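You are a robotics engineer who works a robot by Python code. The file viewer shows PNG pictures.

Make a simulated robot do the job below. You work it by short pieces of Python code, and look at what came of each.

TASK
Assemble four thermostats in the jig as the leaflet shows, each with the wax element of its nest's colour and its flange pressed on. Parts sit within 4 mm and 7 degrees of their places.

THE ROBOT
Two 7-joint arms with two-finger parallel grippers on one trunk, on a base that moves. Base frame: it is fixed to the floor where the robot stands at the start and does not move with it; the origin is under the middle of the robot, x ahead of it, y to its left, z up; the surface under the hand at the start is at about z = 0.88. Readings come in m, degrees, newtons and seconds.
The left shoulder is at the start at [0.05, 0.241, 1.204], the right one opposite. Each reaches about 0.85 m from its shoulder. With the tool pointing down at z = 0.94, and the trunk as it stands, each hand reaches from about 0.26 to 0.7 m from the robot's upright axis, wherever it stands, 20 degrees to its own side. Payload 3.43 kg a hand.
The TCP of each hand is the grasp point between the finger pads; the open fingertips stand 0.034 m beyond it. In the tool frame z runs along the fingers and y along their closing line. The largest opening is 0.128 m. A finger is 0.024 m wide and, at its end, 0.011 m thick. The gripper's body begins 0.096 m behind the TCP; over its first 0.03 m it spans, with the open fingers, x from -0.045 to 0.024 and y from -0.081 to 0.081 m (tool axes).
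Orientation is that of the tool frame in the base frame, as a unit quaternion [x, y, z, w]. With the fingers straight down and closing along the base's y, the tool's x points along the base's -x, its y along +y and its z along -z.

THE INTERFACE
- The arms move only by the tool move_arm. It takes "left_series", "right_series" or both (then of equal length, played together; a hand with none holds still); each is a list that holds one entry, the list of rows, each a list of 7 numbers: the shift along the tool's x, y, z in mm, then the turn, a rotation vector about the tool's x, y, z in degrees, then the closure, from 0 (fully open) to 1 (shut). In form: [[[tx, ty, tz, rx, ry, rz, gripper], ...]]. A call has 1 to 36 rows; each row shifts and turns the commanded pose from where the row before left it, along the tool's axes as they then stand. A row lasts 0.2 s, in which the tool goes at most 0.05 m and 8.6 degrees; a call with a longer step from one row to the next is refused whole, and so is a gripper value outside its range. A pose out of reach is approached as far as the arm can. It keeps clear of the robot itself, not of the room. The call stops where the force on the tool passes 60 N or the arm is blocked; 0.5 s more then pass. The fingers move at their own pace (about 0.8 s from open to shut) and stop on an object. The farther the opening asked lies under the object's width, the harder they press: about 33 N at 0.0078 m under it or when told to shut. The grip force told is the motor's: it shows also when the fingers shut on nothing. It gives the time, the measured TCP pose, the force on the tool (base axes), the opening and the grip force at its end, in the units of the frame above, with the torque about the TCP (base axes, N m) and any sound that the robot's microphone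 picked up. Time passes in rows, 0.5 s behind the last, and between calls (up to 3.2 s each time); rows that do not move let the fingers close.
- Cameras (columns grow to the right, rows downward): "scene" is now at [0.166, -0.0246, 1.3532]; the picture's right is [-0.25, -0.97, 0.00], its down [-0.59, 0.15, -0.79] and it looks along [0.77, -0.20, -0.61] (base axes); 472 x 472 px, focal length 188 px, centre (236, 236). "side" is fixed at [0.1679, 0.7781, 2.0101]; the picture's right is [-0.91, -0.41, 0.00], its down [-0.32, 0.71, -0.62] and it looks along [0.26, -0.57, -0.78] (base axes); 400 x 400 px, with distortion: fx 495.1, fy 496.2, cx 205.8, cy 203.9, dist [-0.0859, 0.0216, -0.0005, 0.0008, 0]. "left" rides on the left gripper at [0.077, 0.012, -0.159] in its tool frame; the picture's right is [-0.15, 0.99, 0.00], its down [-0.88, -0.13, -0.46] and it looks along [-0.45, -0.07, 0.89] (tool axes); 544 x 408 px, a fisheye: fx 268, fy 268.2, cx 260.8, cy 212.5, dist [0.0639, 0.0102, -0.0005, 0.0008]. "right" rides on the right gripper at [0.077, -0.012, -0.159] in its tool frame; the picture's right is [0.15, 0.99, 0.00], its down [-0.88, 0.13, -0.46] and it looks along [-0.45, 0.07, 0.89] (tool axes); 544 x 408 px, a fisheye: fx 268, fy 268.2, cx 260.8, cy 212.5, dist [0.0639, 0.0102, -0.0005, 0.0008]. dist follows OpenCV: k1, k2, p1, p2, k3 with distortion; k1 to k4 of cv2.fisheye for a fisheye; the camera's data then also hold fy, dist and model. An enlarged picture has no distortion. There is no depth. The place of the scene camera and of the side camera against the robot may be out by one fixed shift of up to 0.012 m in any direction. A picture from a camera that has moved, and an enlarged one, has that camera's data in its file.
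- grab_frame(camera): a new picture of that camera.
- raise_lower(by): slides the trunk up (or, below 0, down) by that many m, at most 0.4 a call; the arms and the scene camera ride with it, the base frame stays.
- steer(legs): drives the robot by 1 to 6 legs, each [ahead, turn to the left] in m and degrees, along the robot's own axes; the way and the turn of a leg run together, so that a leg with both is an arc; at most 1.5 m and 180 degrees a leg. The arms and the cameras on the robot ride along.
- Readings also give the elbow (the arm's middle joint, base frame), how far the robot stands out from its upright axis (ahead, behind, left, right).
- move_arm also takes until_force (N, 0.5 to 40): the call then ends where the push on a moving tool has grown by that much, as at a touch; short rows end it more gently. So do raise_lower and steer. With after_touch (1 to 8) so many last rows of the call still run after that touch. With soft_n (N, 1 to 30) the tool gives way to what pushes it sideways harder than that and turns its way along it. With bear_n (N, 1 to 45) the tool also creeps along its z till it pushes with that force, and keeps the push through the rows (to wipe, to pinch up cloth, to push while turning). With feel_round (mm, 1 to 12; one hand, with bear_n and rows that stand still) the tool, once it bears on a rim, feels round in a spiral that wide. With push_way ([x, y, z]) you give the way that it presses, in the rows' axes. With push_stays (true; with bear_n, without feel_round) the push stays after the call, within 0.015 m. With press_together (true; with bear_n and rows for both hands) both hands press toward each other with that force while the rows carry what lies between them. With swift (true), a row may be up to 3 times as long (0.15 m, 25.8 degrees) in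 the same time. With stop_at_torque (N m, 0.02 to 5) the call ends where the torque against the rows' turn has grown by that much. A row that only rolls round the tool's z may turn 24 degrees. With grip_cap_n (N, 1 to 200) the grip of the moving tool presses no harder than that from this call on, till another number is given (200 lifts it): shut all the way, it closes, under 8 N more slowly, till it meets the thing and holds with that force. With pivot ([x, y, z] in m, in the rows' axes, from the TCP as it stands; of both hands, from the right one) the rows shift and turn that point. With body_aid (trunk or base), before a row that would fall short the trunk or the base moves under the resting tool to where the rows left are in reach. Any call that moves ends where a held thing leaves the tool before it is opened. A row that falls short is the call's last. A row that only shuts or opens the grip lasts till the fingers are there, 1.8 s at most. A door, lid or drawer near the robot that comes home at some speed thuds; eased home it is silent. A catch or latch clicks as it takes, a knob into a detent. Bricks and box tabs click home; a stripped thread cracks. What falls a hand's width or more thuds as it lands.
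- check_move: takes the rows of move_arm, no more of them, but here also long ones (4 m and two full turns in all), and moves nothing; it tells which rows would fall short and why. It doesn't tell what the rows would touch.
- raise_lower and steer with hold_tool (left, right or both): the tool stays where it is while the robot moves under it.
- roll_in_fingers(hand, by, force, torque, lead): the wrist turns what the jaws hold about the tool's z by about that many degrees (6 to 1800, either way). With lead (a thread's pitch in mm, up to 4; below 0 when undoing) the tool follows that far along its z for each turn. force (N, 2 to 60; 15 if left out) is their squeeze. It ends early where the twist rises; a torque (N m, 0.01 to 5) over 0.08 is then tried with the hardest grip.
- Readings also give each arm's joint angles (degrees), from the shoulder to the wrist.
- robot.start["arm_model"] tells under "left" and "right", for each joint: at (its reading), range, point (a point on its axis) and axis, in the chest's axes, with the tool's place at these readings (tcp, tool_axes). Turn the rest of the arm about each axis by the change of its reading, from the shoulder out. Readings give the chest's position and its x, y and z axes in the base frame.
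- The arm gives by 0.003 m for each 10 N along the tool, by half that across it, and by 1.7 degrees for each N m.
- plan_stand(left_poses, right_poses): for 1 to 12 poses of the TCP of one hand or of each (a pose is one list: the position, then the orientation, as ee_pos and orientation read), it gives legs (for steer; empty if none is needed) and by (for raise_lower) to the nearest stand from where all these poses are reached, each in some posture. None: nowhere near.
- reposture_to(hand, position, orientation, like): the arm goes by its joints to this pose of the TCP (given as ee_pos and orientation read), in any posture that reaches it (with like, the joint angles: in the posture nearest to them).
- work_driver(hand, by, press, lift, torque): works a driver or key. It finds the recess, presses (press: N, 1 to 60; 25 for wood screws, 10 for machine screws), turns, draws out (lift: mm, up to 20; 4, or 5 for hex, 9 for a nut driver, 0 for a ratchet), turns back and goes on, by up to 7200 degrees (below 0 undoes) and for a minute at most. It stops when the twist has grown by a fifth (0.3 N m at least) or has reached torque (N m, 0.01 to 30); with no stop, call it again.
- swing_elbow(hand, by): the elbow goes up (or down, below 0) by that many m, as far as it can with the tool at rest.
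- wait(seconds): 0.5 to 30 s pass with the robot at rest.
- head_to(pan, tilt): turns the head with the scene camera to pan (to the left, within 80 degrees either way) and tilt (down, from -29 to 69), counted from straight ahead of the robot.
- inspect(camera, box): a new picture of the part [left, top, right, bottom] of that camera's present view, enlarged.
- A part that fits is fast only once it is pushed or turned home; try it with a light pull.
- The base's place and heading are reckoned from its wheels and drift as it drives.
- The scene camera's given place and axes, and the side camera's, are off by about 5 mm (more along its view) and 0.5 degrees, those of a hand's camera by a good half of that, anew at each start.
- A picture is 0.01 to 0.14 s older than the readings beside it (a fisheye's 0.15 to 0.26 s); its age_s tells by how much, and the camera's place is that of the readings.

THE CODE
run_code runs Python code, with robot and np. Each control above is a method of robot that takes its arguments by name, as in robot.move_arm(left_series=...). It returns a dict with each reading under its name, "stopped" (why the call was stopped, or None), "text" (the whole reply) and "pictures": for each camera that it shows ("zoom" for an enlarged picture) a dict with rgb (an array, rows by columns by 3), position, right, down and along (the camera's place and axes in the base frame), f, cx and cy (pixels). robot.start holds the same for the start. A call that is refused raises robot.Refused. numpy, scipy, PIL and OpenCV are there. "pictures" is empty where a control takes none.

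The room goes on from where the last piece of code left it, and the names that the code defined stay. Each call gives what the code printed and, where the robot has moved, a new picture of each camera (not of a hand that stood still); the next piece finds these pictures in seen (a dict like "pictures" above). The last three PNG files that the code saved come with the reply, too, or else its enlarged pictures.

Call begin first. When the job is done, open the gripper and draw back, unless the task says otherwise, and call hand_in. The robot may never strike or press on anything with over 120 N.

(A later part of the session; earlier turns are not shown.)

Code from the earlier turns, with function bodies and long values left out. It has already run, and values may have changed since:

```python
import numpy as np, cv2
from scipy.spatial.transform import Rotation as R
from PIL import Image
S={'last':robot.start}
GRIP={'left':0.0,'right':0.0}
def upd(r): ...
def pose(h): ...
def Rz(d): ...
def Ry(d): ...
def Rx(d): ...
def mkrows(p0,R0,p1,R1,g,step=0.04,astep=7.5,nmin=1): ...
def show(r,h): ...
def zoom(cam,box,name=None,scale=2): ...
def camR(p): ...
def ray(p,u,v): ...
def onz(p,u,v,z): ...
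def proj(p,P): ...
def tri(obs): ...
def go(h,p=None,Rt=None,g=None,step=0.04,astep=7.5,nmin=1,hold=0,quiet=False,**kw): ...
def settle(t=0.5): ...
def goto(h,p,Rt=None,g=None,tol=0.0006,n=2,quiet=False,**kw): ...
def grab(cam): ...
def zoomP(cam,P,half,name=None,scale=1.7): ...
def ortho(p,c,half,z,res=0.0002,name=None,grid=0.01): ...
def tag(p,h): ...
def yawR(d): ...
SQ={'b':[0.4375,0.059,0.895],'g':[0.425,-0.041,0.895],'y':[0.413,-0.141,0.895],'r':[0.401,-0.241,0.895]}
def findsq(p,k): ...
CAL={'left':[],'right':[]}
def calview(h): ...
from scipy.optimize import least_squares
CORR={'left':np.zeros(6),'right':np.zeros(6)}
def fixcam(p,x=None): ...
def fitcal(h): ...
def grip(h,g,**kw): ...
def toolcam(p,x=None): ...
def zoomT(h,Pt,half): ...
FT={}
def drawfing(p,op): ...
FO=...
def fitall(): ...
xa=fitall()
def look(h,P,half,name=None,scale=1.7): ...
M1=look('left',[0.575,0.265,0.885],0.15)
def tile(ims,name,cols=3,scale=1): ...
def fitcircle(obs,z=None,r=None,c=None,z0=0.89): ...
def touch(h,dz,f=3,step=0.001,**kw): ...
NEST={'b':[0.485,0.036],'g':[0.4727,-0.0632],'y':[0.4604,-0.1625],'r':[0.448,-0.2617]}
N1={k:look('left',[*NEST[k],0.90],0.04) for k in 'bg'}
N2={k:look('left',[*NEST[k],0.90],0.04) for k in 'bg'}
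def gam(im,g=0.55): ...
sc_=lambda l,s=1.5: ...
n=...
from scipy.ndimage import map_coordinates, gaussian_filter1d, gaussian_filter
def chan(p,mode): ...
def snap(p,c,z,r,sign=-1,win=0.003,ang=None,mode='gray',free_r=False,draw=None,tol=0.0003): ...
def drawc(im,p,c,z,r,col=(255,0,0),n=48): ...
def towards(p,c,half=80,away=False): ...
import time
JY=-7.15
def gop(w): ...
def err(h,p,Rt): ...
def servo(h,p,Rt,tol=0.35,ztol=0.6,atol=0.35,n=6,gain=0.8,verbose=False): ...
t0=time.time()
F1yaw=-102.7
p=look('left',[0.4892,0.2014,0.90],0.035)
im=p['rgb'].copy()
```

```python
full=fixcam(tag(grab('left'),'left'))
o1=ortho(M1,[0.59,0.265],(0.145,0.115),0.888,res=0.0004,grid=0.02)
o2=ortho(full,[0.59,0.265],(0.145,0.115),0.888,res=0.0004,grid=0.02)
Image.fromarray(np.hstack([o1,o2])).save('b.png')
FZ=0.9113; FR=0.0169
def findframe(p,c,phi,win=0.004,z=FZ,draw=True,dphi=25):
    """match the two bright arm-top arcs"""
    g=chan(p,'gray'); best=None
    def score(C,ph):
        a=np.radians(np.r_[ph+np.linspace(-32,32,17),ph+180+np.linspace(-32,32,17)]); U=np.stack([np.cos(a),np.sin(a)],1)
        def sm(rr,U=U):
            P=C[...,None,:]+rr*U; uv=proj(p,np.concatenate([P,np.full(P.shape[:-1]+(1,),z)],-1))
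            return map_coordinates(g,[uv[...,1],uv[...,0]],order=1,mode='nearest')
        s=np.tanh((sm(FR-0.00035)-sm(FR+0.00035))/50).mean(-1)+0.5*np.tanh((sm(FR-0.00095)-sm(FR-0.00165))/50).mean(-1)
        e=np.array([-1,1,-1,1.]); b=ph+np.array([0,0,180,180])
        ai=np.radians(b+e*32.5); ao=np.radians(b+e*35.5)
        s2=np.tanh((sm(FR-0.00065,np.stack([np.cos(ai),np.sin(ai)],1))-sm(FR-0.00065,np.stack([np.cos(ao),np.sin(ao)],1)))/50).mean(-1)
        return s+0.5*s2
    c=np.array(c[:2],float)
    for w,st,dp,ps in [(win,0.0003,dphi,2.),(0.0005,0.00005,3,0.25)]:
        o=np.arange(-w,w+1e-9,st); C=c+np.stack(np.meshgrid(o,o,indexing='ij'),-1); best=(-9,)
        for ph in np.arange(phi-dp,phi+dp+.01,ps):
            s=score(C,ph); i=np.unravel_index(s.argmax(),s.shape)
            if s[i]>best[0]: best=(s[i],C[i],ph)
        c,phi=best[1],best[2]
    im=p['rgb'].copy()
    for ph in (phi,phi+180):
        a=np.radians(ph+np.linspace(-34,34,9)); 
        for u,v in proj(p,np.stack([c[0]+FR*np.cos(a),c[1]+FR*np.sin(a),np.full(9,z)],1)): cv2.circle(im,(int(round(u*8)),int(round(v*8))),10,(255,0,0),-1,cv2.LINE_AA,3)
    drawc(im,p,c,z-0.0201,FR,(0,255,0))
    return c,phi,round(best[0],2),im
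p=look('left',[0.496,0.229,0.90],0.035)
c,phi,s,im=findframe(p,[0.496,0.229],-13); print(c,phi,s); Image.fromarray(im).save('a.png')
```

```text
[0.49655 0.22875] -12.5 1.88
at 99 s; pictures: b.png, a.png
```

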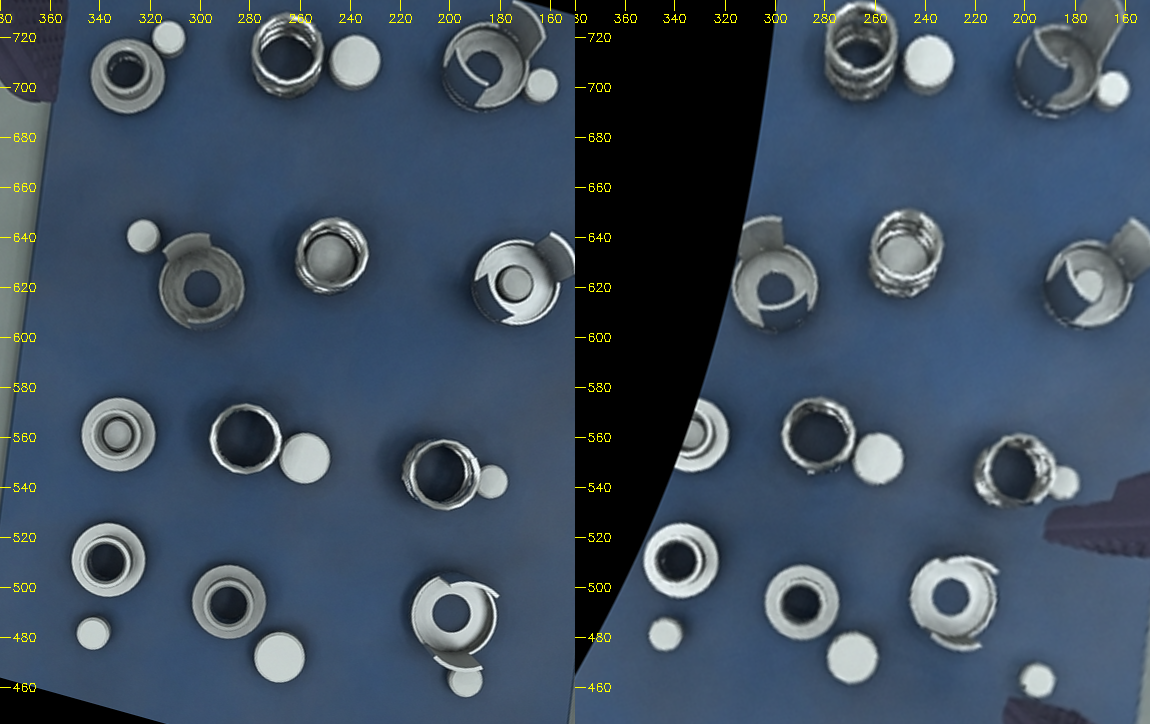

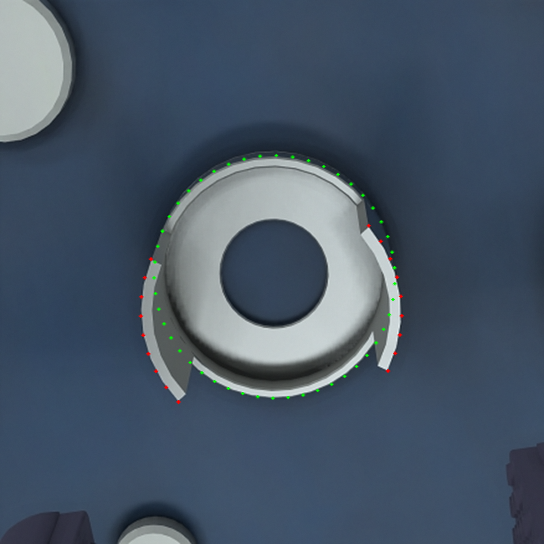

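```python
def descend(h,xy,z,Rt,step=0.004,fmax=3.0,last=True,tol=0.35,verbose=False):
    """stepwise way down with the xy error corrected at each step; ends at a touch"""
    xy=np.array(xy[:2],float)
    for i in range(40):
        pc,Rc=pose(h); dz=pc[2]-z
        if dz<0.0005: break
        n=int(np.ceil(dz/step-0.2)); n=max(n,1)
        e,a=err(h,[*xy,z],Rt)
        tgt=np.r_[pc[:2]-0.7*e[:2]/1000,pc[2]-dz/n]
        r=go(h,tgt,R.from_rotvec(-np.radians(a)*(0.6 if np.linalg.norm(a)>0.45 else 0))*Rc,step=0.0015,hold=1,quiet=True,until_force=fmax)
        if verbose: print('  z',pose(h)[0][2],err(h,[*xy,z],Rt)[0][:2].round(1),S['last'][h+'_force'])
        if r['stopped']:
            print('touch at',pose(h)[0],S['last'][h+'_force'],r['stopped'][:70]); return False
    if last: servo(h,[*xy,z],Rt,tol=tol,atol=0.6,n=4)
    return True
grip('left',gop(0.044))
Rt=yawR(phi-90)
go('left',[*c,0.955],Rt,hold=1,quiet=True); print(servo('left',[*c,0.955],Rt,atol=0.6))
p=look('left',[*c,0.90],0.035); c2,phi2,s,im=findframe(p,c,phi); print(c2,phi2,s)
assert s>1.3 and np.linalg.norm(c2-c)<0.002
Rt=yawR(phi2-90)
ok=descend('left',c2,0.932,Rt,verbose=True); print(ok,err('left',[*c2,0.932],Rt))
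p=look('left',[*c,0.90],0.035); c3,phi3,s,im2=findframe(p,c,phi); print(c3,phi3,s)
tile([im,im2],'a',2)
```

```text
(array([-0.45,  0.55,  0.1 ]), array([-0.18, -0.14, -0.  ]))
[0.4967 0.2282] -13.0 1.97
  z 0.9509 [0.2 1. ] [-0.8, -0.9, 0.1]
  z 0.9459 [-0.1  1.2] [0.7, 0.1, 0.1]
  z 0.9445 [ 0.1 -0.3] [-0.2, -0.7, 0.0]
  z 0.9395 [-0.4 -0.3] [-0.2, 0.1, -0.3]
  z 0.9348 [ 0.2 -0.4] [-0.3, 0.3, -0.6]
  z 0.9329 [-0.7  1.1] [-0.1, -0.4, 0.1]
  z 0.9319 [ 1.1 -0.6] [0.1, -0.8, 0.0]
True (array([ 0.6, -0.3, -0.8]), array([ 0.32203393, -0.03669113, -0.07410567]))
[0.4967  0.22775] -13.0 1.96
at 112 s; pictures: scene, left, side, a.png
```

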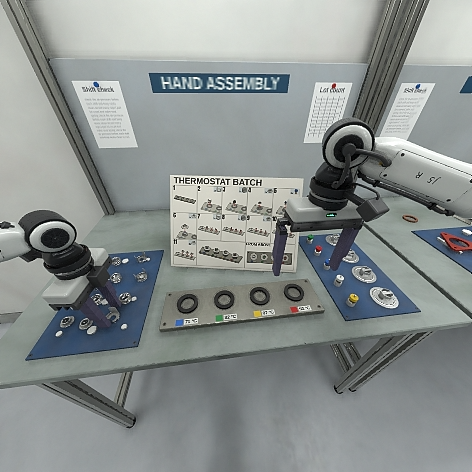

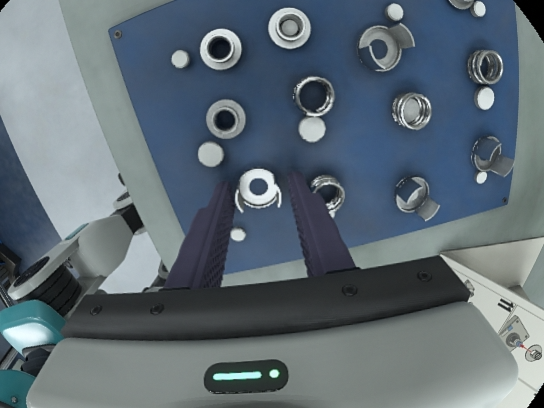

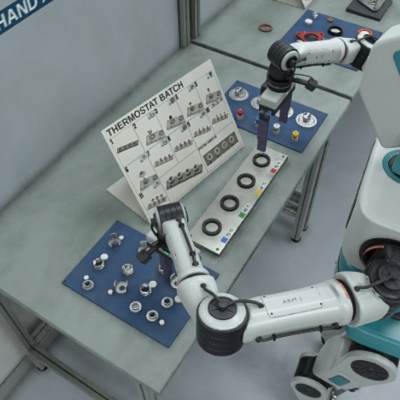

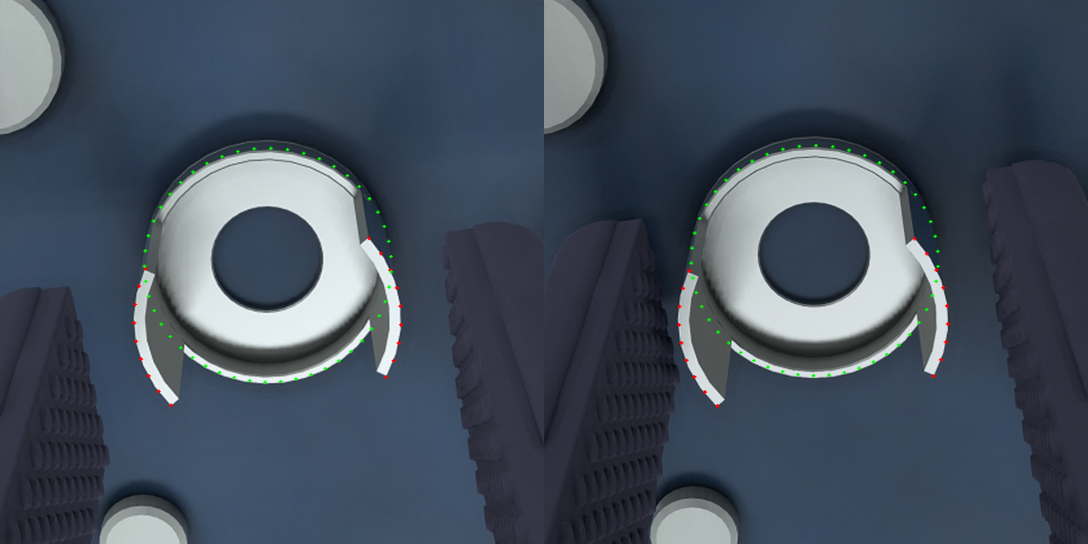

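```python
def shut(h,cap):
    GRIP[h]=1.0
    r=upd(robot.move_arm(**{h+'_series':[[[0,0,0,0,0,0,1.0]]*3]},grip_cap_n=cap)); settle(); show(r,h); return r
def intool(h,P):
    p,Rt=pose(h); return Rt.inv().apply(np.array(P)-p)
def toworld(h,Pt):
    p,Rt=pose(h); return p+Rt.apply(Pt)
def yawof(h):
    y=pose(h)[1].apply([0,1,0]); return np.degrees(np.arctan2(y[1],y[0]))-90
shut('left',12)
zg=pose('left')[0][2]
p=look('left',[*c,0.90],0.035); c3,phi3,s,im=findframe(p,c,phi); print(c3,phi3,s,intool('left',[*c3,FZ])*1000,yawof('left'))
go('left',pose('left')[0]+[0,0,0.045],step=0.015,hold=1); settle()
zt=pose('left')[0][2]-zg+FZ
p=look('left',[*c,zt-0.01],0.035); c4,phi4,s,im2=findframe(p,pose('left')[0],phi,z=zt); print(c4,phi4,s,intool('left',[*c4,zt])*1000,yawof('left'))
tile([im,im2],'a',2)
```

```text
left t 114.5 pos [0.4976, 0.229, 0.9325] q [0.783, 0.622, 0.002, -0.002] F [0.4, -0.6, -0.2] T [0.0, 0.01, 0.04] open 0.0331 gf 9.7 stop None
[0.49695 0.22865] -12.5 1.89 [-0.60710418 -0.54032472 21.19727515] -103.07400217901952
left t 115.5 pos [0.4978, 0.2291, 0.9761] q [0.783, 0.622, 0.003, -0.001] F [0.0, 0.6, 0.1] T [0.0, 0.02, 0.01] open 0.0331 gf 9.9 stop None
[0.4992 0.2283] -13.75 1.87 [-0.50691793  1.43830163 21.19656393] -103.07400217901952
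at 116 s; pictures: scene, left, side, a.png
```

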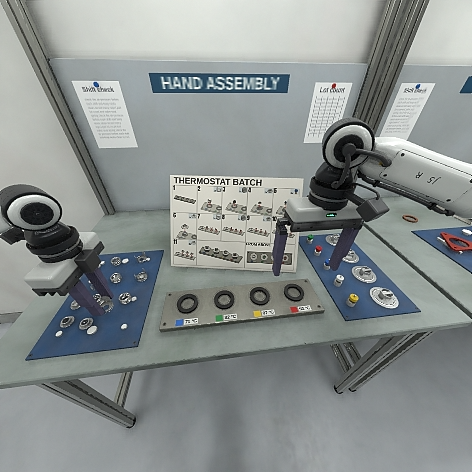

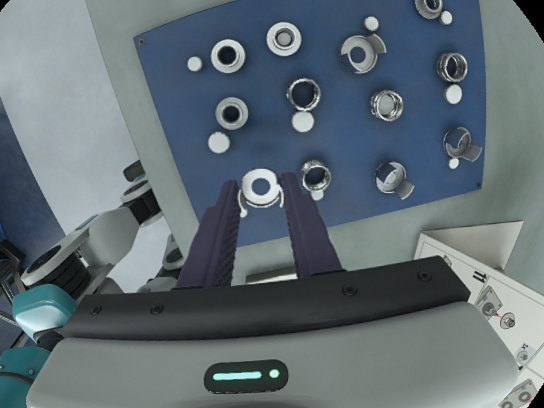

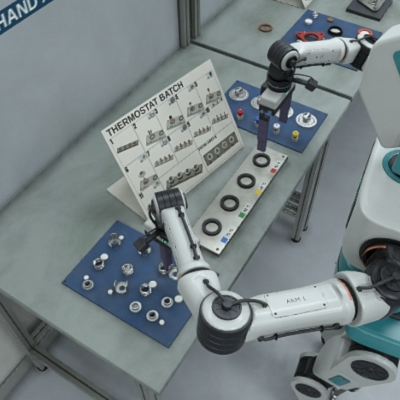

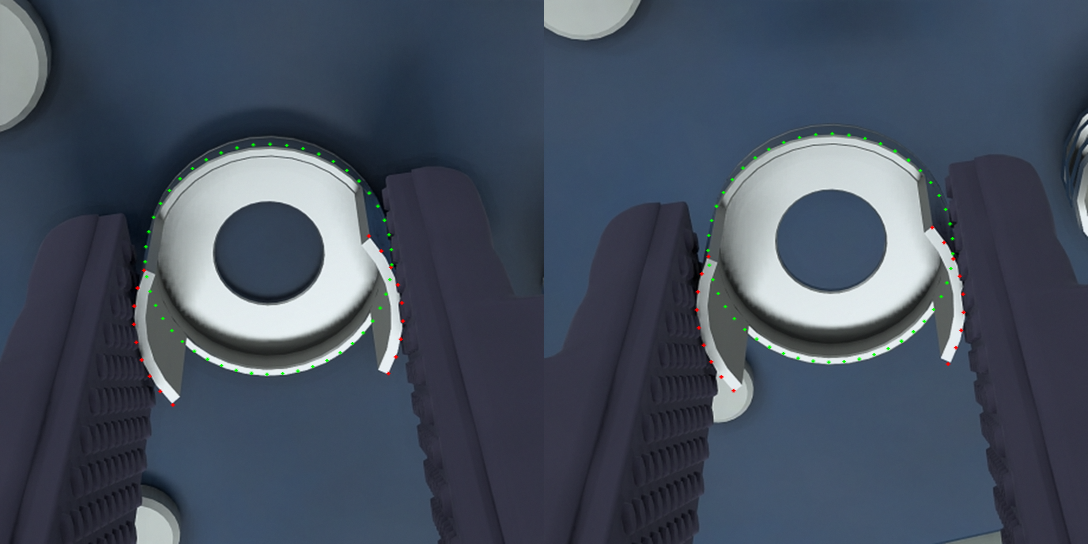

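```python
def inhand_frame(h='left',zt_tool=0.0212):
    P=toworld(h,[0,0,zt_tool]); p=look(h,toworld(h,[0,0,0.032]),0.035)
    c,ph,s,im=findframe(p,P,yawof(h)+90,z=P[2],win=0.003,dphi=10)
    return intool(h,[*c,P[2]]),ph-yawof(h)-90,s,im,p
ims=[]
for d in [(0,0,0),(0.01,0,0),(-0.01,0,0),(0,0,0.01)]:
    go('left',pose('left')[0]+d,hold=1,quiet=True); settle()
    o,a,s,im,p=inhand_frame(); ims.append(im)
    Rt=p['tR']; print((o*1000).round(2),round(a,2),s,(Rt.inv().apply(p['position']-p['tp'])*1000).round(2),Rt.inv().apply(p['along']).round(4),p['f'],p['cx'],p['cy'],S['last']['left_opening'])
tile(ims,'a',4,0.7)
```

```text
[ 0.14  2.38 21.2 ] -0.5 1.84 [  80.26   14.35 -158.75] [-0.4526 -0.0678  0.8891] 1563.1 286.0 398.6 0.0331
[-0.81  1.16 21.19] -0.5 1.94 [  79.63   13.37 -159.96] [-0.451  -0.069   0.8899] 1561.1 273.6 404.0 0.0331
[ 0.64 -0.56 21.2 ] -0.5 1.87 [  81.03   11.91 -159.75] [-0.4516 -0.0702  0.8895] 1581.7 258.5 396.8 0.0331
[-1.66 -0.54 21.19] 0.25 1.91 [  79.3    11.5  -160.06] [-0.4522 -0.0682  0.8893] 1561.1 261.5 410.1 0.0331
at 120 s; pictures: scene, left, side, a.png
```

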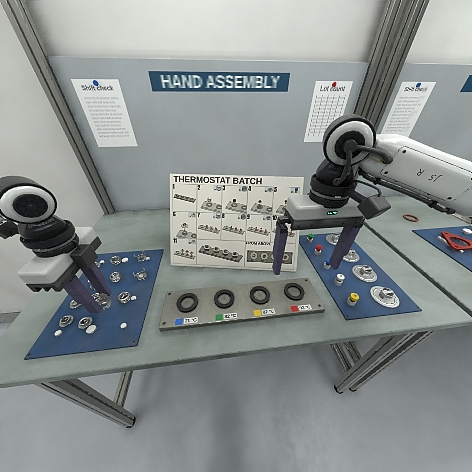

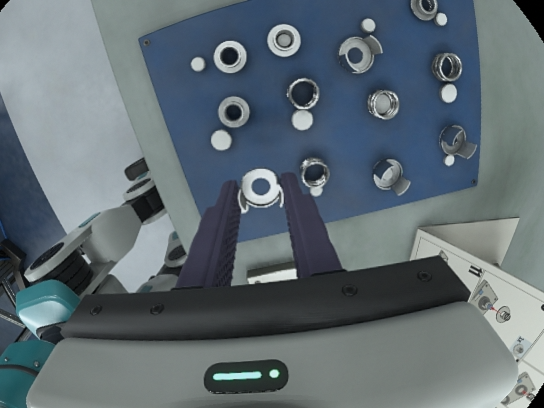

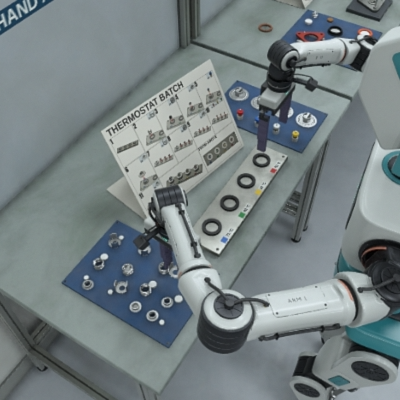

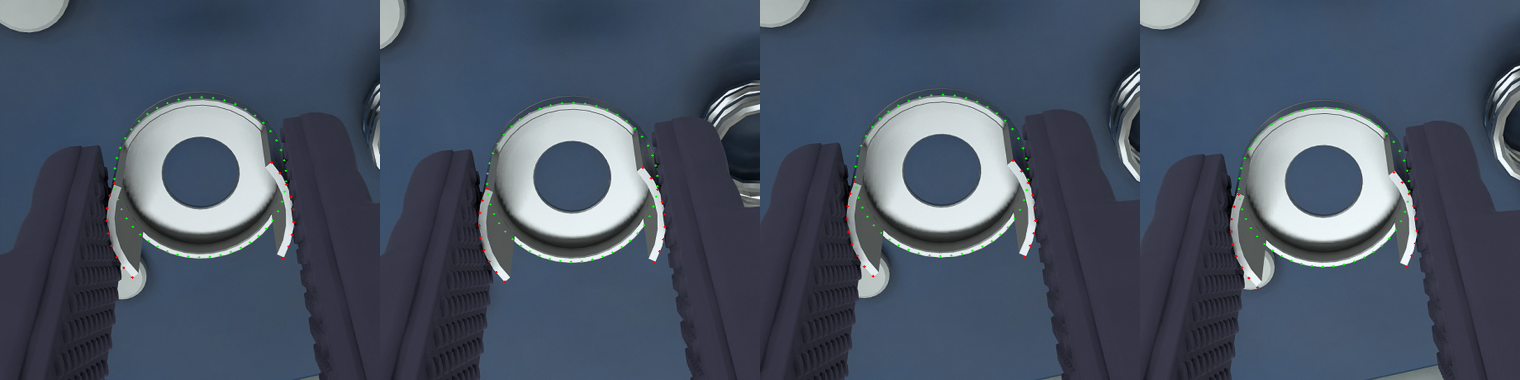

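```python
Rt0=pose('left')[1]; cum=np.zeros(3); log=[]
for d in [(0,0,0),(2,0,0),(2,0,0),(-1,0,0),(-1,0,0),(0,2,0),(0,-1,0),(0,0,-3),(0,0,-3),(0,0,3),(-2,-1,3),(0.5,0,0),(0.5,0,0),(0,0.5,0)]:
    cum+=d
    upd(robot.move_arm(left_series=[[[*Rt0.inv().apply(d),0,0,0,1.0],[0,0,0,0,0,0,1.0]]])); settle()
    p=look('left',[0.4942,0.2905,0.895],0.03)
    cc,rr,inl=snap(p,[0.4942,0.2905],0.8902,0.0146,-1,mode='notblue')
    log.append(np.r_[p['tp']*1000-cum,p['position']*1000-cum,cc*1000,np.degrees(R.from_matrix(camR(p).T).as_rotvec()),inl])
log=np.array(log); np.set_printoptions(linewidth=200,suppress=True)
print((log-log.mean(0)).round(2)); print(log.std(0).round(2)); print(log.mean(0))
Image.fromarray(p['rgb'][::4,::4]).save('a.png')
```

```text
[[ 0.99  0.34 -0.36 -0.26  0.69  0.48  0.03  0.73  0.07  0.09  0.01  0.  ]
 [ 0.69  0.14  0.64  1.44 -0.71  0.18  0.82 -0.98 -0.1  -0.08 -0.04  0.  ]
 [-0.01  0.14  0.84  0.04  0.29 -0.92  0.14  0.93  0.1   0.05 -0.03  0.  ]
 [-0.31  0.94  0.24 -0.26  0.69 -0.72 -0.18  0.98  0.08  0.02 -0.02  0.  ]
 [ 0.49 -0.06  0.24  0.04  0.89 -0.02 -0.04  0.49 -0.03 -0.1  -0.    0.  ]
 [ 0.09 -0.56  0.54  0.34  0.09 -0.12  0.82  0.31 -0.01  0.01 -0.02  0.  ]
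 [-0.51  0.14 -1.36 -1.06  0.19 -0.32 -0.85  0.26  0.    0.04  0.05  0.  ]
 [ 0.09  0.34 -0.56 -0.86  0.89 -0.62 -0.39  0.59 -0.06 -0.01  0.12  0.  ]
 [ 0.09  0.14 -1.06  0.34 -0.51  0.58  0.2  -0.75 -0.04  0.01 -0.05  0.  ]
 [ 0.99 -0.46  0.64  0.14  0.19  0.28  0.1   0.79  0.09 -0.06 -0.04  0.  ]
 [-0.01 -0.16  0.14  0.64 -0.51  0.38 -0.17 -0.86 -0.03  0.01  0.01  0.  ]
 [-0.51 -0.16  0.04  0.14 -0.51  0.28 -0.15 -0.8  -0.02  0.01  0.01  0.  ]
 [-1.01 -0.16  0.04 -0.36 -0.61  0.28 -0.17 -0.89 -0.03  0.    0.    0.  ]
 [-1.01 -0.66  0.04 -0.36 -1.01  0.28 -0.16 -0.8  -0.03  0.01  0.01  0.  ]]
[0.62 0.4  0.62 0.6  0.62 0.46 0.42 0.76 0.06 0.05 0.04 0.  ]
[ 496.71428571  228.75714286  986.16428571  526.98908388  302.05363878 1145.81438273  493.75464275  288.03107534  150.64903287  -28.87158182   -7.02315852    1.        ]
at 135 s; pictures: scene, side, a.png
```

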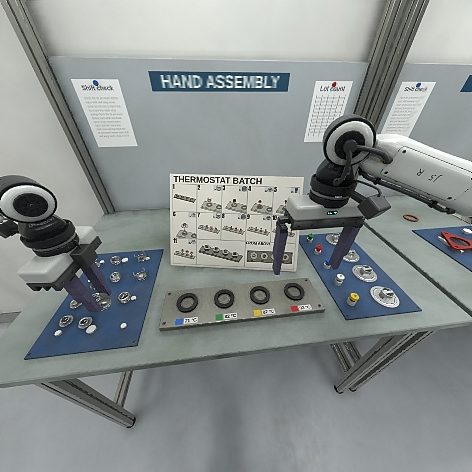

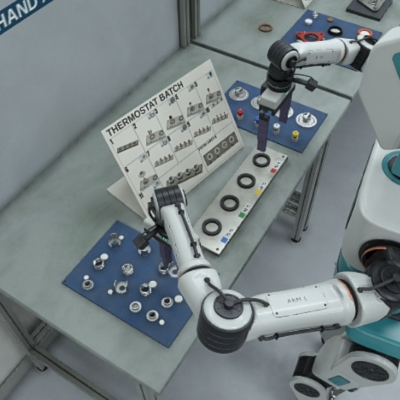

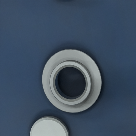

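```python
CAMT={}
for h in ('left','right'):
    Ps=[];Rs=[];seenp=set()
    for z in [c[1] for c in CAL[h]]+[FT[h,k] for k in 'ac']:
        key=tuple(np.round(z['position'],5))
        if key in seenp: continue
        seenp.add(key); Ri=z['tR'].inv(); Ps.append(Ri.apply(z['position']-z['tp'])); Rs.append(Ri*R.from_matrix(camR(z).T))
    Rs=R.concatenate(Rs); m=Rs.mean()
    print(h,len(Ps),np.mean(Ps,0)*1000,np.std(Ps,0)*1000,m.as_matrix().T.round(4),np.degrees((Rs*m.inv()).as_rotvec()).std(0))
    CAMT[h]=(np.mean(Ps,0),m)
NOM={k:v for k,v in CAMT.items()}
def best(p):
    """tool pose from both readings"""
    h=p['h']; t,Rm=NOM[h]; Rt=R.from_matrix(camR(p).T)*Rm.inv()
    return 0.5*(np.array(p['position'])-Rt.apply(t))+0.5*p['tp'],Rt
def withcam(p,tp,Rt,x):
    t,Rm=NOM[p['h']]; q=dict(p); q['position']=tp+Rt.apply(t+x[:3]); M=(Rt*R.from_rotvec(x[3:6])*Rm).as_matrix().T
    q['right'],q['down'],q['along']=M; q['tp']=tp; q['tR']=Rt; return q
def fitall2():
    ks=list(SQ); B={h:[best(z) for k,z,uv,a in CAL[h]] for h in CAL}
    def res(x):
        out=[]
        for i,h in enumerate(('left','right')):
            c=x[6*i:6*i+6]; sq=x[12+9*i:21+9*i]
            for (k,z,uv,a),b in zip(CAL[h],B[h]):
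                P=np.r_[sq[2*ks.index(k):2*ks.index(k)+2],sq[8]]
                out+=list((onz(withcam(z,*b,c),*uv,P[2])-P)[:2]*1000)
            for k,s,o,sx,uv in FO[h]:
                out+=list((proj(withcam(FT[h,k],np.zeros(3),R.identity(),c),[sx*x[31],s*(FT[h,o]/2+x[30]),0.034])-uv)*0.13*4)
        return np.array(out)
    s=least_squares(res,xa,x_scale=1e-3); x=s.x
    for i in (0,1): print((x[6*i:6*i+3]*1000).round(2),np.degrees(x[6*i+3:6*i+6]).round(2),x[12+9*i:21+9*i].round(4))
    print(x[30:],s.fun.std(),s.fun[-12:].round(2)); return x
xb=fitall2(); CORR['left']=xb[:6]; CORR['right']=xb[6:12]
def look(h,P,half,name=None,scale=1.7):
    p=tag(zoomP(h,P,half,name,scale),h); return withcam(p,*best(p),CORR[h])
def ptool(p,P): return p['tR'].inv().apply(np.array(P)-p['tp'])
cum=np.zeros(3); c0=None; z0=None
for d in [(0,0,0)]+[(0.5,0,0)]*5+[(0,0.5,0)]*4+[(-1,0,0)]*2+[(0,-2,0),(0,0,-4),(0,0,-4),(0,0,8)]:
    cum+=d
    upd(robot.move_arm(left_series=[[[*Rt0.inv().apply(d),0,0,0,1.0],[0,0,0,0,0,0,1.0]]])); settle()
    p=look('left',[0.4942,0.2905,0.895],0.03)
    if z0 is None: z0=p['tp'][2]; R00=p['tR']
    p=withcam(p,np.r_[p['tp'][:2],z0+cum[2]/1000],R00,CORR['left'])
    cc,rr,inl=snap(p,[0.4942,0.2905],0.8902,0.0146,-1,mode='notblue',free_r=True)
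    v=(p['tp'][:2]-cc)*1000
    if c0 is None: c0=v
    print(cum,(v-c0).round(2),round(rr*1000,3),inl)
Image.fromarray(p['rgb'][::4,::4]).save('a.png')
```

```text
left 12 [  77.26013221   11.54430061 -158.98503859] [0.97591521 0.69162694 0.61468849] [[-0.1468  0.9892  0.0001]
 [-0.8806 -0.1306 -0.4555]
 [-0.4505 -0.067   0.8902]] [0.07259893 0.06947574 0.07084145]
right 11 [  76.67773162  -10.85568482 -159.63894097] [0.5959245  0.98408038 0.88267322] [[ 0.1464  0.9892 -0.    ]
 [-0.8803  0.1302 -0.4562]
 [-0.4513  0.0668  0.8899]] [0.11867908 0.07015523 0.06690271]
[ 2.52  0.37 -0.58] [-0.01 -0.19  0.14] [ 0.4358  0.0585  0.4233 -0.0405  0.4109 -0.1395  0.3984 -0.2385  0.8963]
[ 1.22 -1.57  8.59] [ 0.06  0.23 -0.04] [ 0.4357  0.0585  0.4233 -0.0407  0.411  -0.14    0.3986 -0.239   0.895 ]
[0.00073765 0.01170291] 0.4239260717339164 [-0.71  0.23  0.96  0.88  0.27 -0.13 -0.17 -0.19 -0.47 -1.6   0.35  0.62]
[0. 0. 0.] [0. 0.] 14.599 1.0
[0.5 0.  0. ] [0.81 0.44] 14.59 1.0
[1. 0. 0.] [0.82 0.52] 14.584 1.0
[1.5 0.  0. ] [1.76 0.27] 14.619 1.0
[2. 0. 0.] [ 2.8  -0.03] 14.593 1.0
[2.5 0.  0. ] [ 2.78 -0.01] 14.591 1.0
[2.5 0.5 0. ] [3.03 1.04] 14.607 1.0
[2.5 1.  0. ] [3.04 0.96] 14.608 1.0
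[2.5 1.5 0. ] [3.3  2.01] 14.624 1.0
[2.5 2.  0. ] [3.31 1.93] 14.608 1.0
[1.5 2.  0. ] [1.71 2.35] 14.639 1.0
[0.5 2.  0. ] [0.78 2.53] 14.621 1.0
[0.5 0.  0. ] [1.32 0.27] 14.604 1.0
[ 0.5  0.  -4. ] [1.29 0.37] 14.624 1.0
[ 0.5  0.  -8. ] [1.04 0.42] 14.619 1.0
[0.5 0.  0. ] [1.23 0.57] 14.584 1.0
at 152 s; pictures: scene, side, a.png
```

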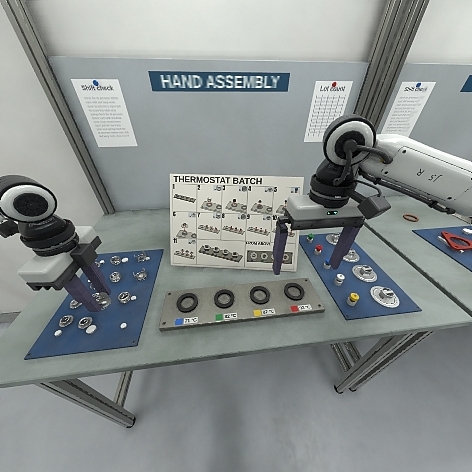

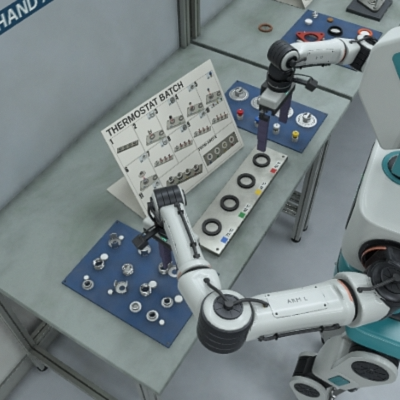

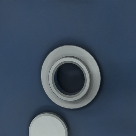

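```python
CMD={}
def resync(h):
    settle(); p=tag(grab(h),h); CMD[h]=best(p)
def mv(h,p=None,Rt=None,g=None,step=0.04,astep=7.5,hold=1,quiet=True,**kw):
    p0,R0_=CMD[h]; p=p0 if p is None else np.array(p,float); Rt=R0_ if Rt is None else Rt
    if g is not None: GRIP[h]=g
    rows=mkrows(p0,R0_,p,Rt,GRIP[h],step,astep)+[[0,0,0,0,0,0,GRIP[h]]]*hold
    for i in range(0,len(rows),36):
        r=upd(robot.move_arm(**{h+'_series':[rows[i:i+36]]},**kw))
        if r.get('stopped'): break
    e,a=err(h,p,Rt)
    if r.get('stopped'):
        print('STOP',r['stopped'][:110],'|',pose(h)[0],S['last'][h+'_force']); resync(h)
    elif np.linalg.norm(e)>4 or np.linalg.norm(a)>1.5:
        print('OFF',e.round(1),a.round(1),S['last'][h+'_force'],[l for l in r['text'].split('\n') if 'short' in l or 'reach' in l]); CMD[h]=(p,Rt)
    else: CMD[h]=(p,Rt)
    for l in r['text'].split('\n'):
        if 'sound' in l or 'heard' in l or 'click' in l: print('SOUND',l)
    if not quiet: show(r,h)
    return r
def rel(h,d,**kw): return mv(h,CMD[h][0]+np.array(d,float),**kw)
def look(h,P,half,name=None,scale=1.7,cmd=True):
    p=tag(zoomP(h,P,half,name,scale),h); tp,Rt=best(p)
    if cmd and np.linalg.norm(tp-CMD[h][0])<0.003: tp=0.7*CMD[h][0]+0.3*tp
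    return withcam(p,tp,Rt,CORR[h])
def snap(p,c,z,r,sign=-1,win=0.003,ang=None,mode='gray',free_r=False,draw=None,tol=0.0003,zb=None,col=(255,0,0)):
    g=chan(p,mode); c=np.array(c[:2],float)
    a=np.radians(np.arange(0,360,3.) if ang is None else np.array(ang,float)); U=np.stack([np.cos(a),np.sin(a)],1)
    Z=np.full(len(a),z)
    if zb is not None: Z=np.where(((p['position'][:2]-(c+r*U))*U).sum(1)>0,zb,z)
    def pix(cc,rr):
        P=cc[...,None,:]+rr*U; return proj(p,np.concatenate([P,np.broadcast_to(Z[:,None],P.shape[:-1]+(1,))],-1))
    def samp(cc,rr):
        uv=pix(cc,rr); return map_coordinates(g,[uv[...,1],uv[...,0]],order=1,mode='nearest')
    o=np.arange(-win,win+1e-9,0.0002); C=c+np.stack(np.meshgrid(o,o,indexing='ij'),-1)
    d=samp(C,r+0.0003)-samp(C,r-0.0003); d=np.abs(d) if sign==0 else d*sign
    sco=np.tanh(d/25).mean(-1); i=np.unravel_index(sco.argmax(),sco.shape); c=C[i]
    rs=r+np.arange(-0.0008,0.00081,0.00005)
    prof=np.array([samp(c,x) for x in rs]); d=gaussian_filter1d(prof,2,axis=0,order=1); d=np.abs(d) if sign==0 else d*sign
    j=d.argmax(0); ok=(j>1)&(j<len(rs)-2)&(d.max(0)>0.6)
    E=c+rs[j][ok,None]*U[ok]
    s=least_squares(lambda x:np.r_[(np.linalg.norm(E-x[:2],axis=1)-x[2])*1000,np.full(1 if free_r else 40,(x[2]-r)*1000*(0.1 if free_r else 1))],[*c,r],loss='cauchy',f_scale=0.12,x_scale=1e-3)
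    inl=(np.abs(s.fun[:len(E)])<tol*1000).sum()/len(a)
    if draw is not None:
        for u,v in pix(s.x[:2],s.x[2])[::2]: cv2.circle(draw,(int(round(u*8)),int(round(v*8))),8,col,-1,cv2.LINE_AA,3)
    return s.x[:2],s.x[2],round(inl,2)
NZ=0.9037; NB=0.8958
JD=np.array([np.sin(np.radians(7.15)),np.cos(np.radians(7.15))])
NEST={k:np.array([0.4833,0.0365])-JD*0.0998*i for i,k in enumerate('bgyr')}
def findnest(p,k,im=None,win=0.004): return snap(p,NEST[k],NZ,0.0279,+1,win=win,zb=NB,draw=im,col=(255,255,0))
resync('left'); resync('right')
mv('left',[0.49,0.12,0.99],yawR(-50))
mv('left',[*NEST['b'],0.985],yawR(JY)); mv('left',[*NEST['b'],0.962],step=0.01); settle()
def framevsnest(k,bot):
    p=look('left',[*NEST[k],0.912],0.042)
    P=p['tp']+p['tR'].apply([0,0,bot-0.0253]); c,ph,s,im=findframe(p,P,JY+90,z=P[2],win=0.003,dphi=10)
    hc,hr,hi=snap(p,c,P[2]-0.0241,0.0077,0,win=0.0015,draw=im,col=(0,255,255))
    nc,nr,ni=findnest(p,k,im)
    print('arms',c,ph,s,'hole',hc,hi,'nest',nc,ni,'inhand',(ptool(p,[*c,P[2]])*1000).round(2),'d',((nc-0.5*(c+hc))*1000).round(2))
    return nc-0.5*(c+hc),JY+90-ph,im
d,da,im=framevsnest('b',0.0465); tile([im],'a',1,1.5)
```

```text
arms [0.48441075 0.0361059 ] 83.35 0.44 hole [0.48478272 0.03587041] 0.98 nest [0.48274764 0.03587435] 0.45 inhand [-0.9   0.06 21.2 ] d [-1.85 -0.11]
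at 158 s; pictures: scene, left, side, a.png
```

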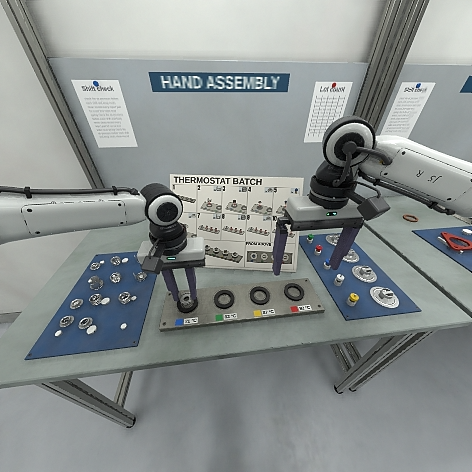

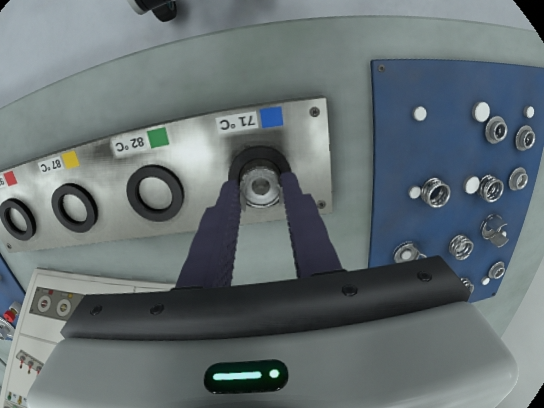

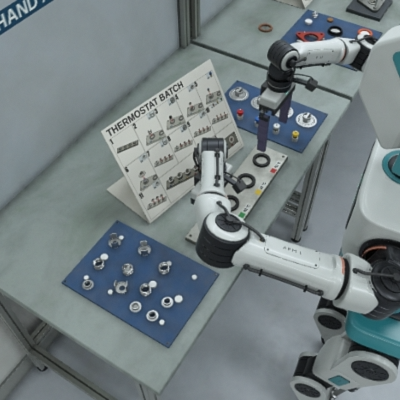

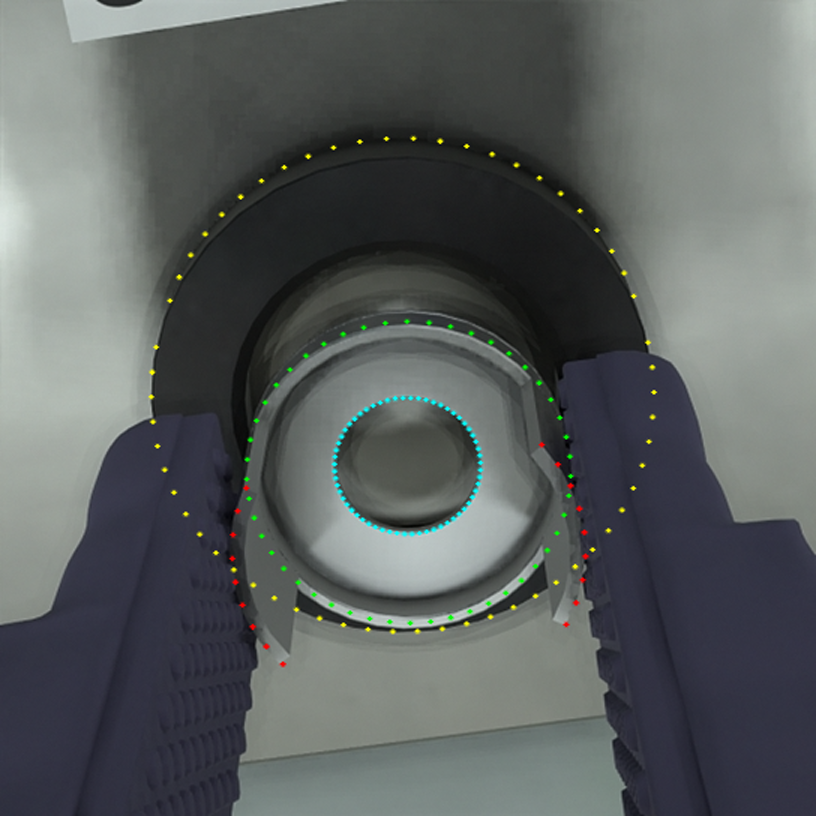

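```python
mv('left',np.r_[CMD['left'][0][:2]+d,0.953],step=0.005); settle()
d,da,im=framevsnest('b',0.0465)
assert np.linalg.norm(d)<0.0015
mv('left',np.r_[CMD['left'][0][:2]+d,0.9512],step=0.002)
def lower(h,z,f=4,step=0.001,**kw):
    r=mv(h,np.r_[CMD[h][0][:2],z],step=step,until_force=f,**kw); 
    if not r['stopped']: settle()
    print('z cmd',CMD[h][0].round(4),'read',pose(h)[0],'F',S['last'][h+'_force'],'T',S['last'][h+'_ft_torque'],'open',S['last'][h+'_opening']); return r
r=lower('left',0.939)
d,da,im2=framevsnest('b',0.0465); tile([im,im2],'a',2,1.2)
```

```text
arms [0.48267417 0.03591153] 83.1 0.54 hole [0.48290119 0.03568239] 1.0 nest [0.48238931 0.0361665 ] 0.41 inhand [-0.94  0.12 21.2 ] d [-0.4   0.37]
STOP stopped in row 14 (left hand): the force on the tool changed by as much as was asked; the commanded pose now l | [0.4809 0.0354 0.9421] [0.1, 1.0, 0.2]
z cmd [0.4817 0.0351 0.9415] read [0.481  0.0354 0.9421] F [-0.4, 0.1, 0.4] T [0.01, 0.02, -0.01] open 0.0331
arms [0.48267481 0.03486141] 83.1 0.9 hole [0.48283805 0.03481555] 1.0 nest [0.4829371  0.03522607] 0.45 inhand [-0.97 -0.08 21.2 ] d [0.18 0.39]
at 164 s; pictures: scene, left, side, a.png
```

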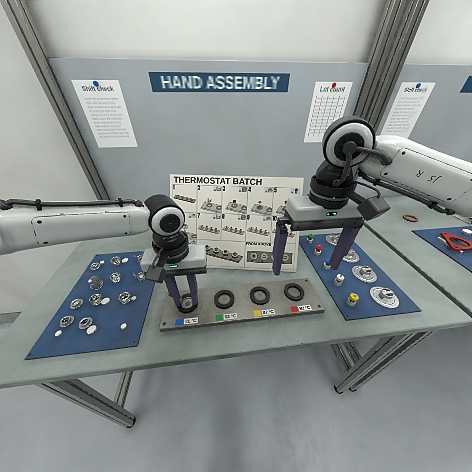

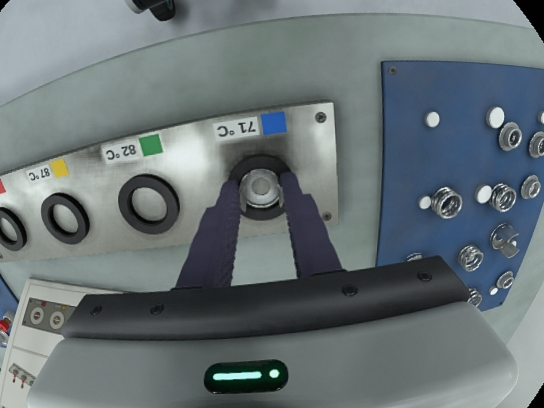

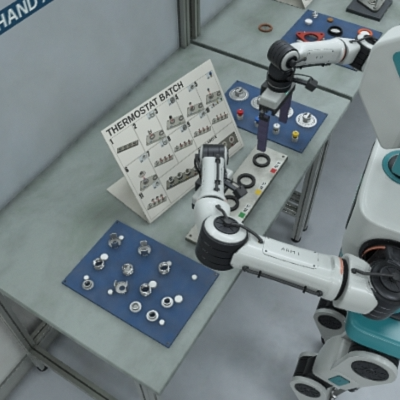

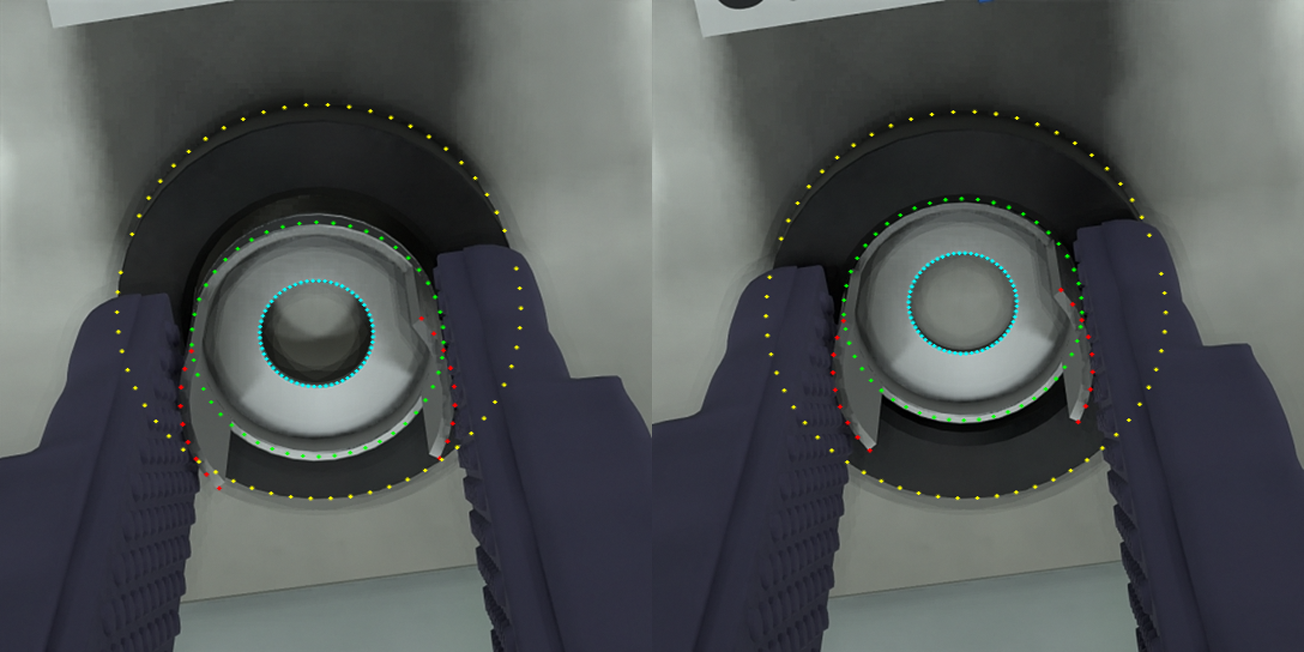

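```python
def release(h,w,up=0.03):
    grip(h,gop(w)); settle(); rel(h,[0,0,up],step=0.008); settle()
release('left',0.046,0.035)
FZN=0.8958+0.0253
def checkframe(k,h='left'):
    p=look(h,[*NEST[k],0.908],0.042); nc,nr,ni=findnest(p,k)
    c,ph,s,im=findframe(p,nc,JY+90,z=FZN,win=0.002,dphi=20); findnest(p,k,im)
    print(k,'frame-nest mm',((c-nc)*1000).round(2),'yaw err',round(ph-JY-90,1),s,'nest',nc,ni); return im
im=checkframe('b')
SR=0.0134; SH=0.0165
def findspring(p,c,zb,im=None,win=0.004): return snap(p,c,zb+SH-0.001,SR,-1,win=win,mode='notblue',zb=zb+0.001,draw=im,tol=0.0005)
mv('left',[0.50,0.12,0.99],yawR(-50))
mv('left',[0.545,0.206,0.96],yawR(JY-90),g=gop(0.042)); settle()
p=look('left',[0.545,0.206,0.894],0.035); im2=p['rgb'].copy(); print(findspring(p,[0.545,0.206],0.886,im2))
tile([im,im2],'a',2,1.2)
```

```text
b frame-nest mm [-0.6 -0.3] yaw err 0.2 1.6 nest [0.48309153 0.03542088] 0.67
(array([0.54486232, 0.2051352 ]), np.float64(0.013378496938088945), np.float64(0.89))
at 171 s; pictures: scene, left, side, a.png
```

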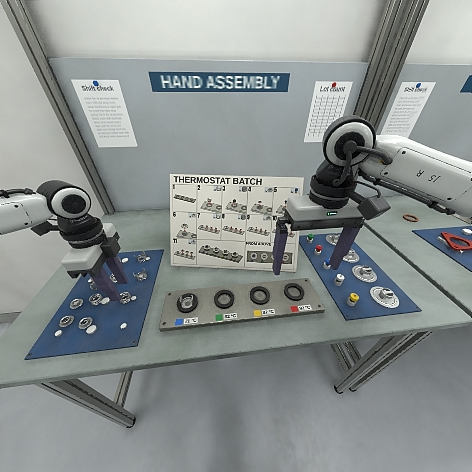

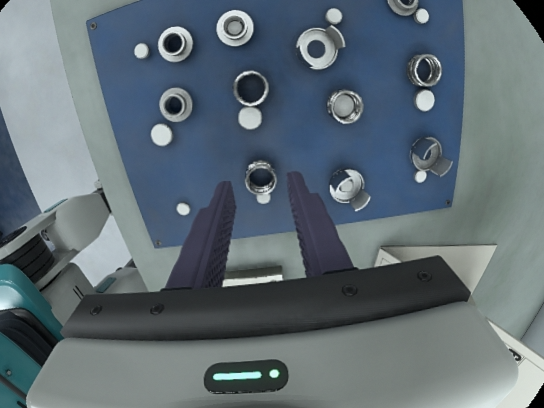

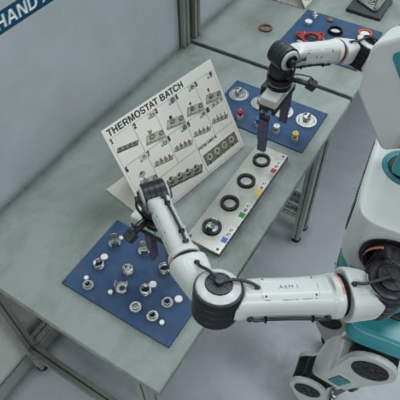

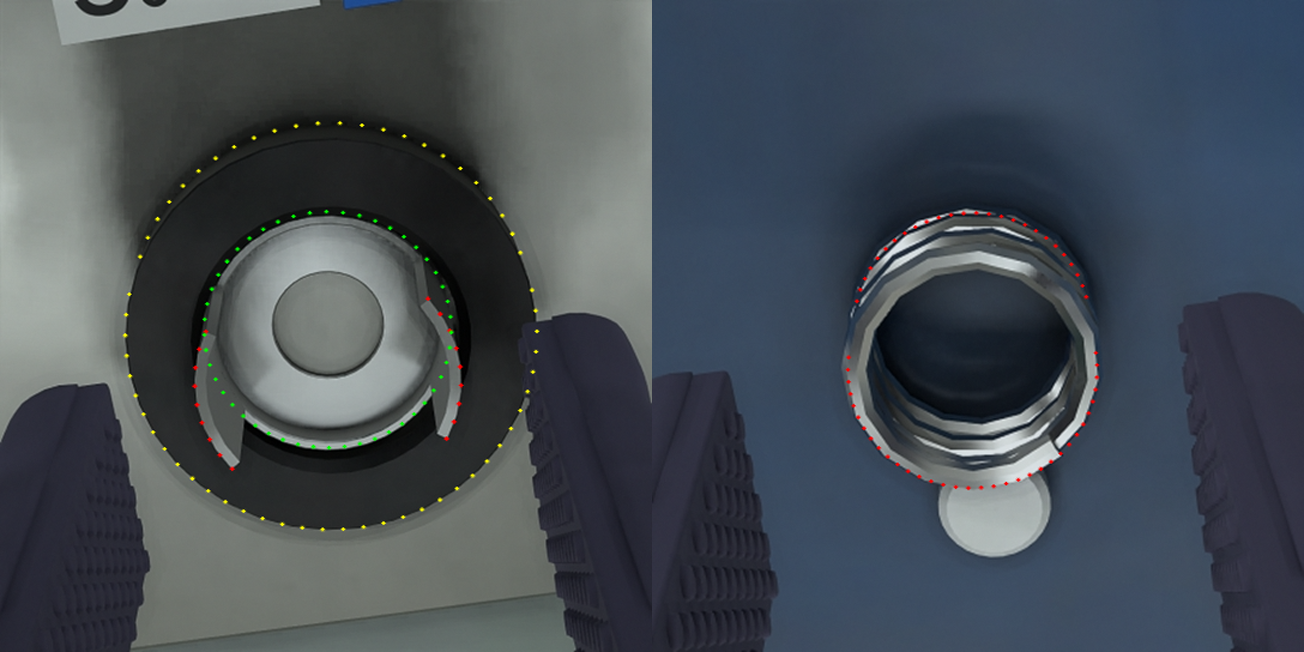

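```python
def axis_at(p,z):
    a=p['tR'].apply([0,0,1]); return (p['tp']+a*(z-p['tp'][2])/a[2])[:2]
def offs(p,c,zrel):
    """shift of the tool that puts its axis (zrel beyond the TCP) over c"""
    return np.array(c[:2])-(p['tp']+p['tR'].apply([0,0,zrel]))[:2]
def pickspring(c,yaw,lift=0.045):
    h='left'; mv(h,[*c,0.955],yawR(yaw),g=gop(0.040)); settle()
    p=look(h,[*c,0.894],0.035); im0=p['rgb'].copy(); c,r,i=findspring(p,c,0.886,im0); print('spring',c,r,i)
    tile([im0],'a',1); assert i>0.6
    mv(h,np.r_[CMD[h][0][:2]+offs(p,c,0.03),0.942],step=0.01)
    r=lower(h,0.929,3,step=0.003); assert not r['stopped']
    p=look(h,[*c,0.894],0.035); im1=p['rgb'].copy(); c,r,i=findspring(p,c,0.886,im1,0.002); d=offs(p,c,0.03); print('off',d*1000,i)
    tile([im0,im1],'a',2); assert np.linalg.norm(d)<0.002
    shut(h,10); zg=CMD[h][0][2]
    rel(h,[0,0,0.012],step=0.004); rel(h,[0,0,lift-0.012],step=0.015); settle()
    zb=0.886+lift; p=look(h,[*c,zb+0.008],0.035); zb=p['tp'][2]-(zg-0.886); im2=p['rgb'].copy(); c2,r,i=findspring(p,c,zb,im2,0.003)
    o=ptool(p,[*c2,zb+0.008]); print('inhand',o*1000,i,S['last'][h+'_opening']); tile([im0,im1,im2],'a',3)
    return o,zg-0.886
oS,bS=pickspring([0.5449,0.2051],JY-90)
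```

```text
spring [0.54456377 0.20560487] 0.01338560119608719 0.88
z cmd [0.5441 0.2056 0.929 ] read [0.5446 0.2066 0.9294] F [0.3, -0.6, 1.0] T [0.01, -0.02, -0.03] open 0.0394
off [ 0.7335407  -0.53932815] 0.87
left t 178.2 pos [0.5446, 0.2067, 0.9295] q [0.751, 0.66, 0.0, 0.0] F [-0.4, -0.4, 0.0] T [-0.01, -0.02, 0.01] open 0.0278 gf 8.9 stop None
inhand [-0.67085864 -0.12897383 35.00011536] 0.92 0.0278
at 181 s; pictures: scene, left, side, a.png
```

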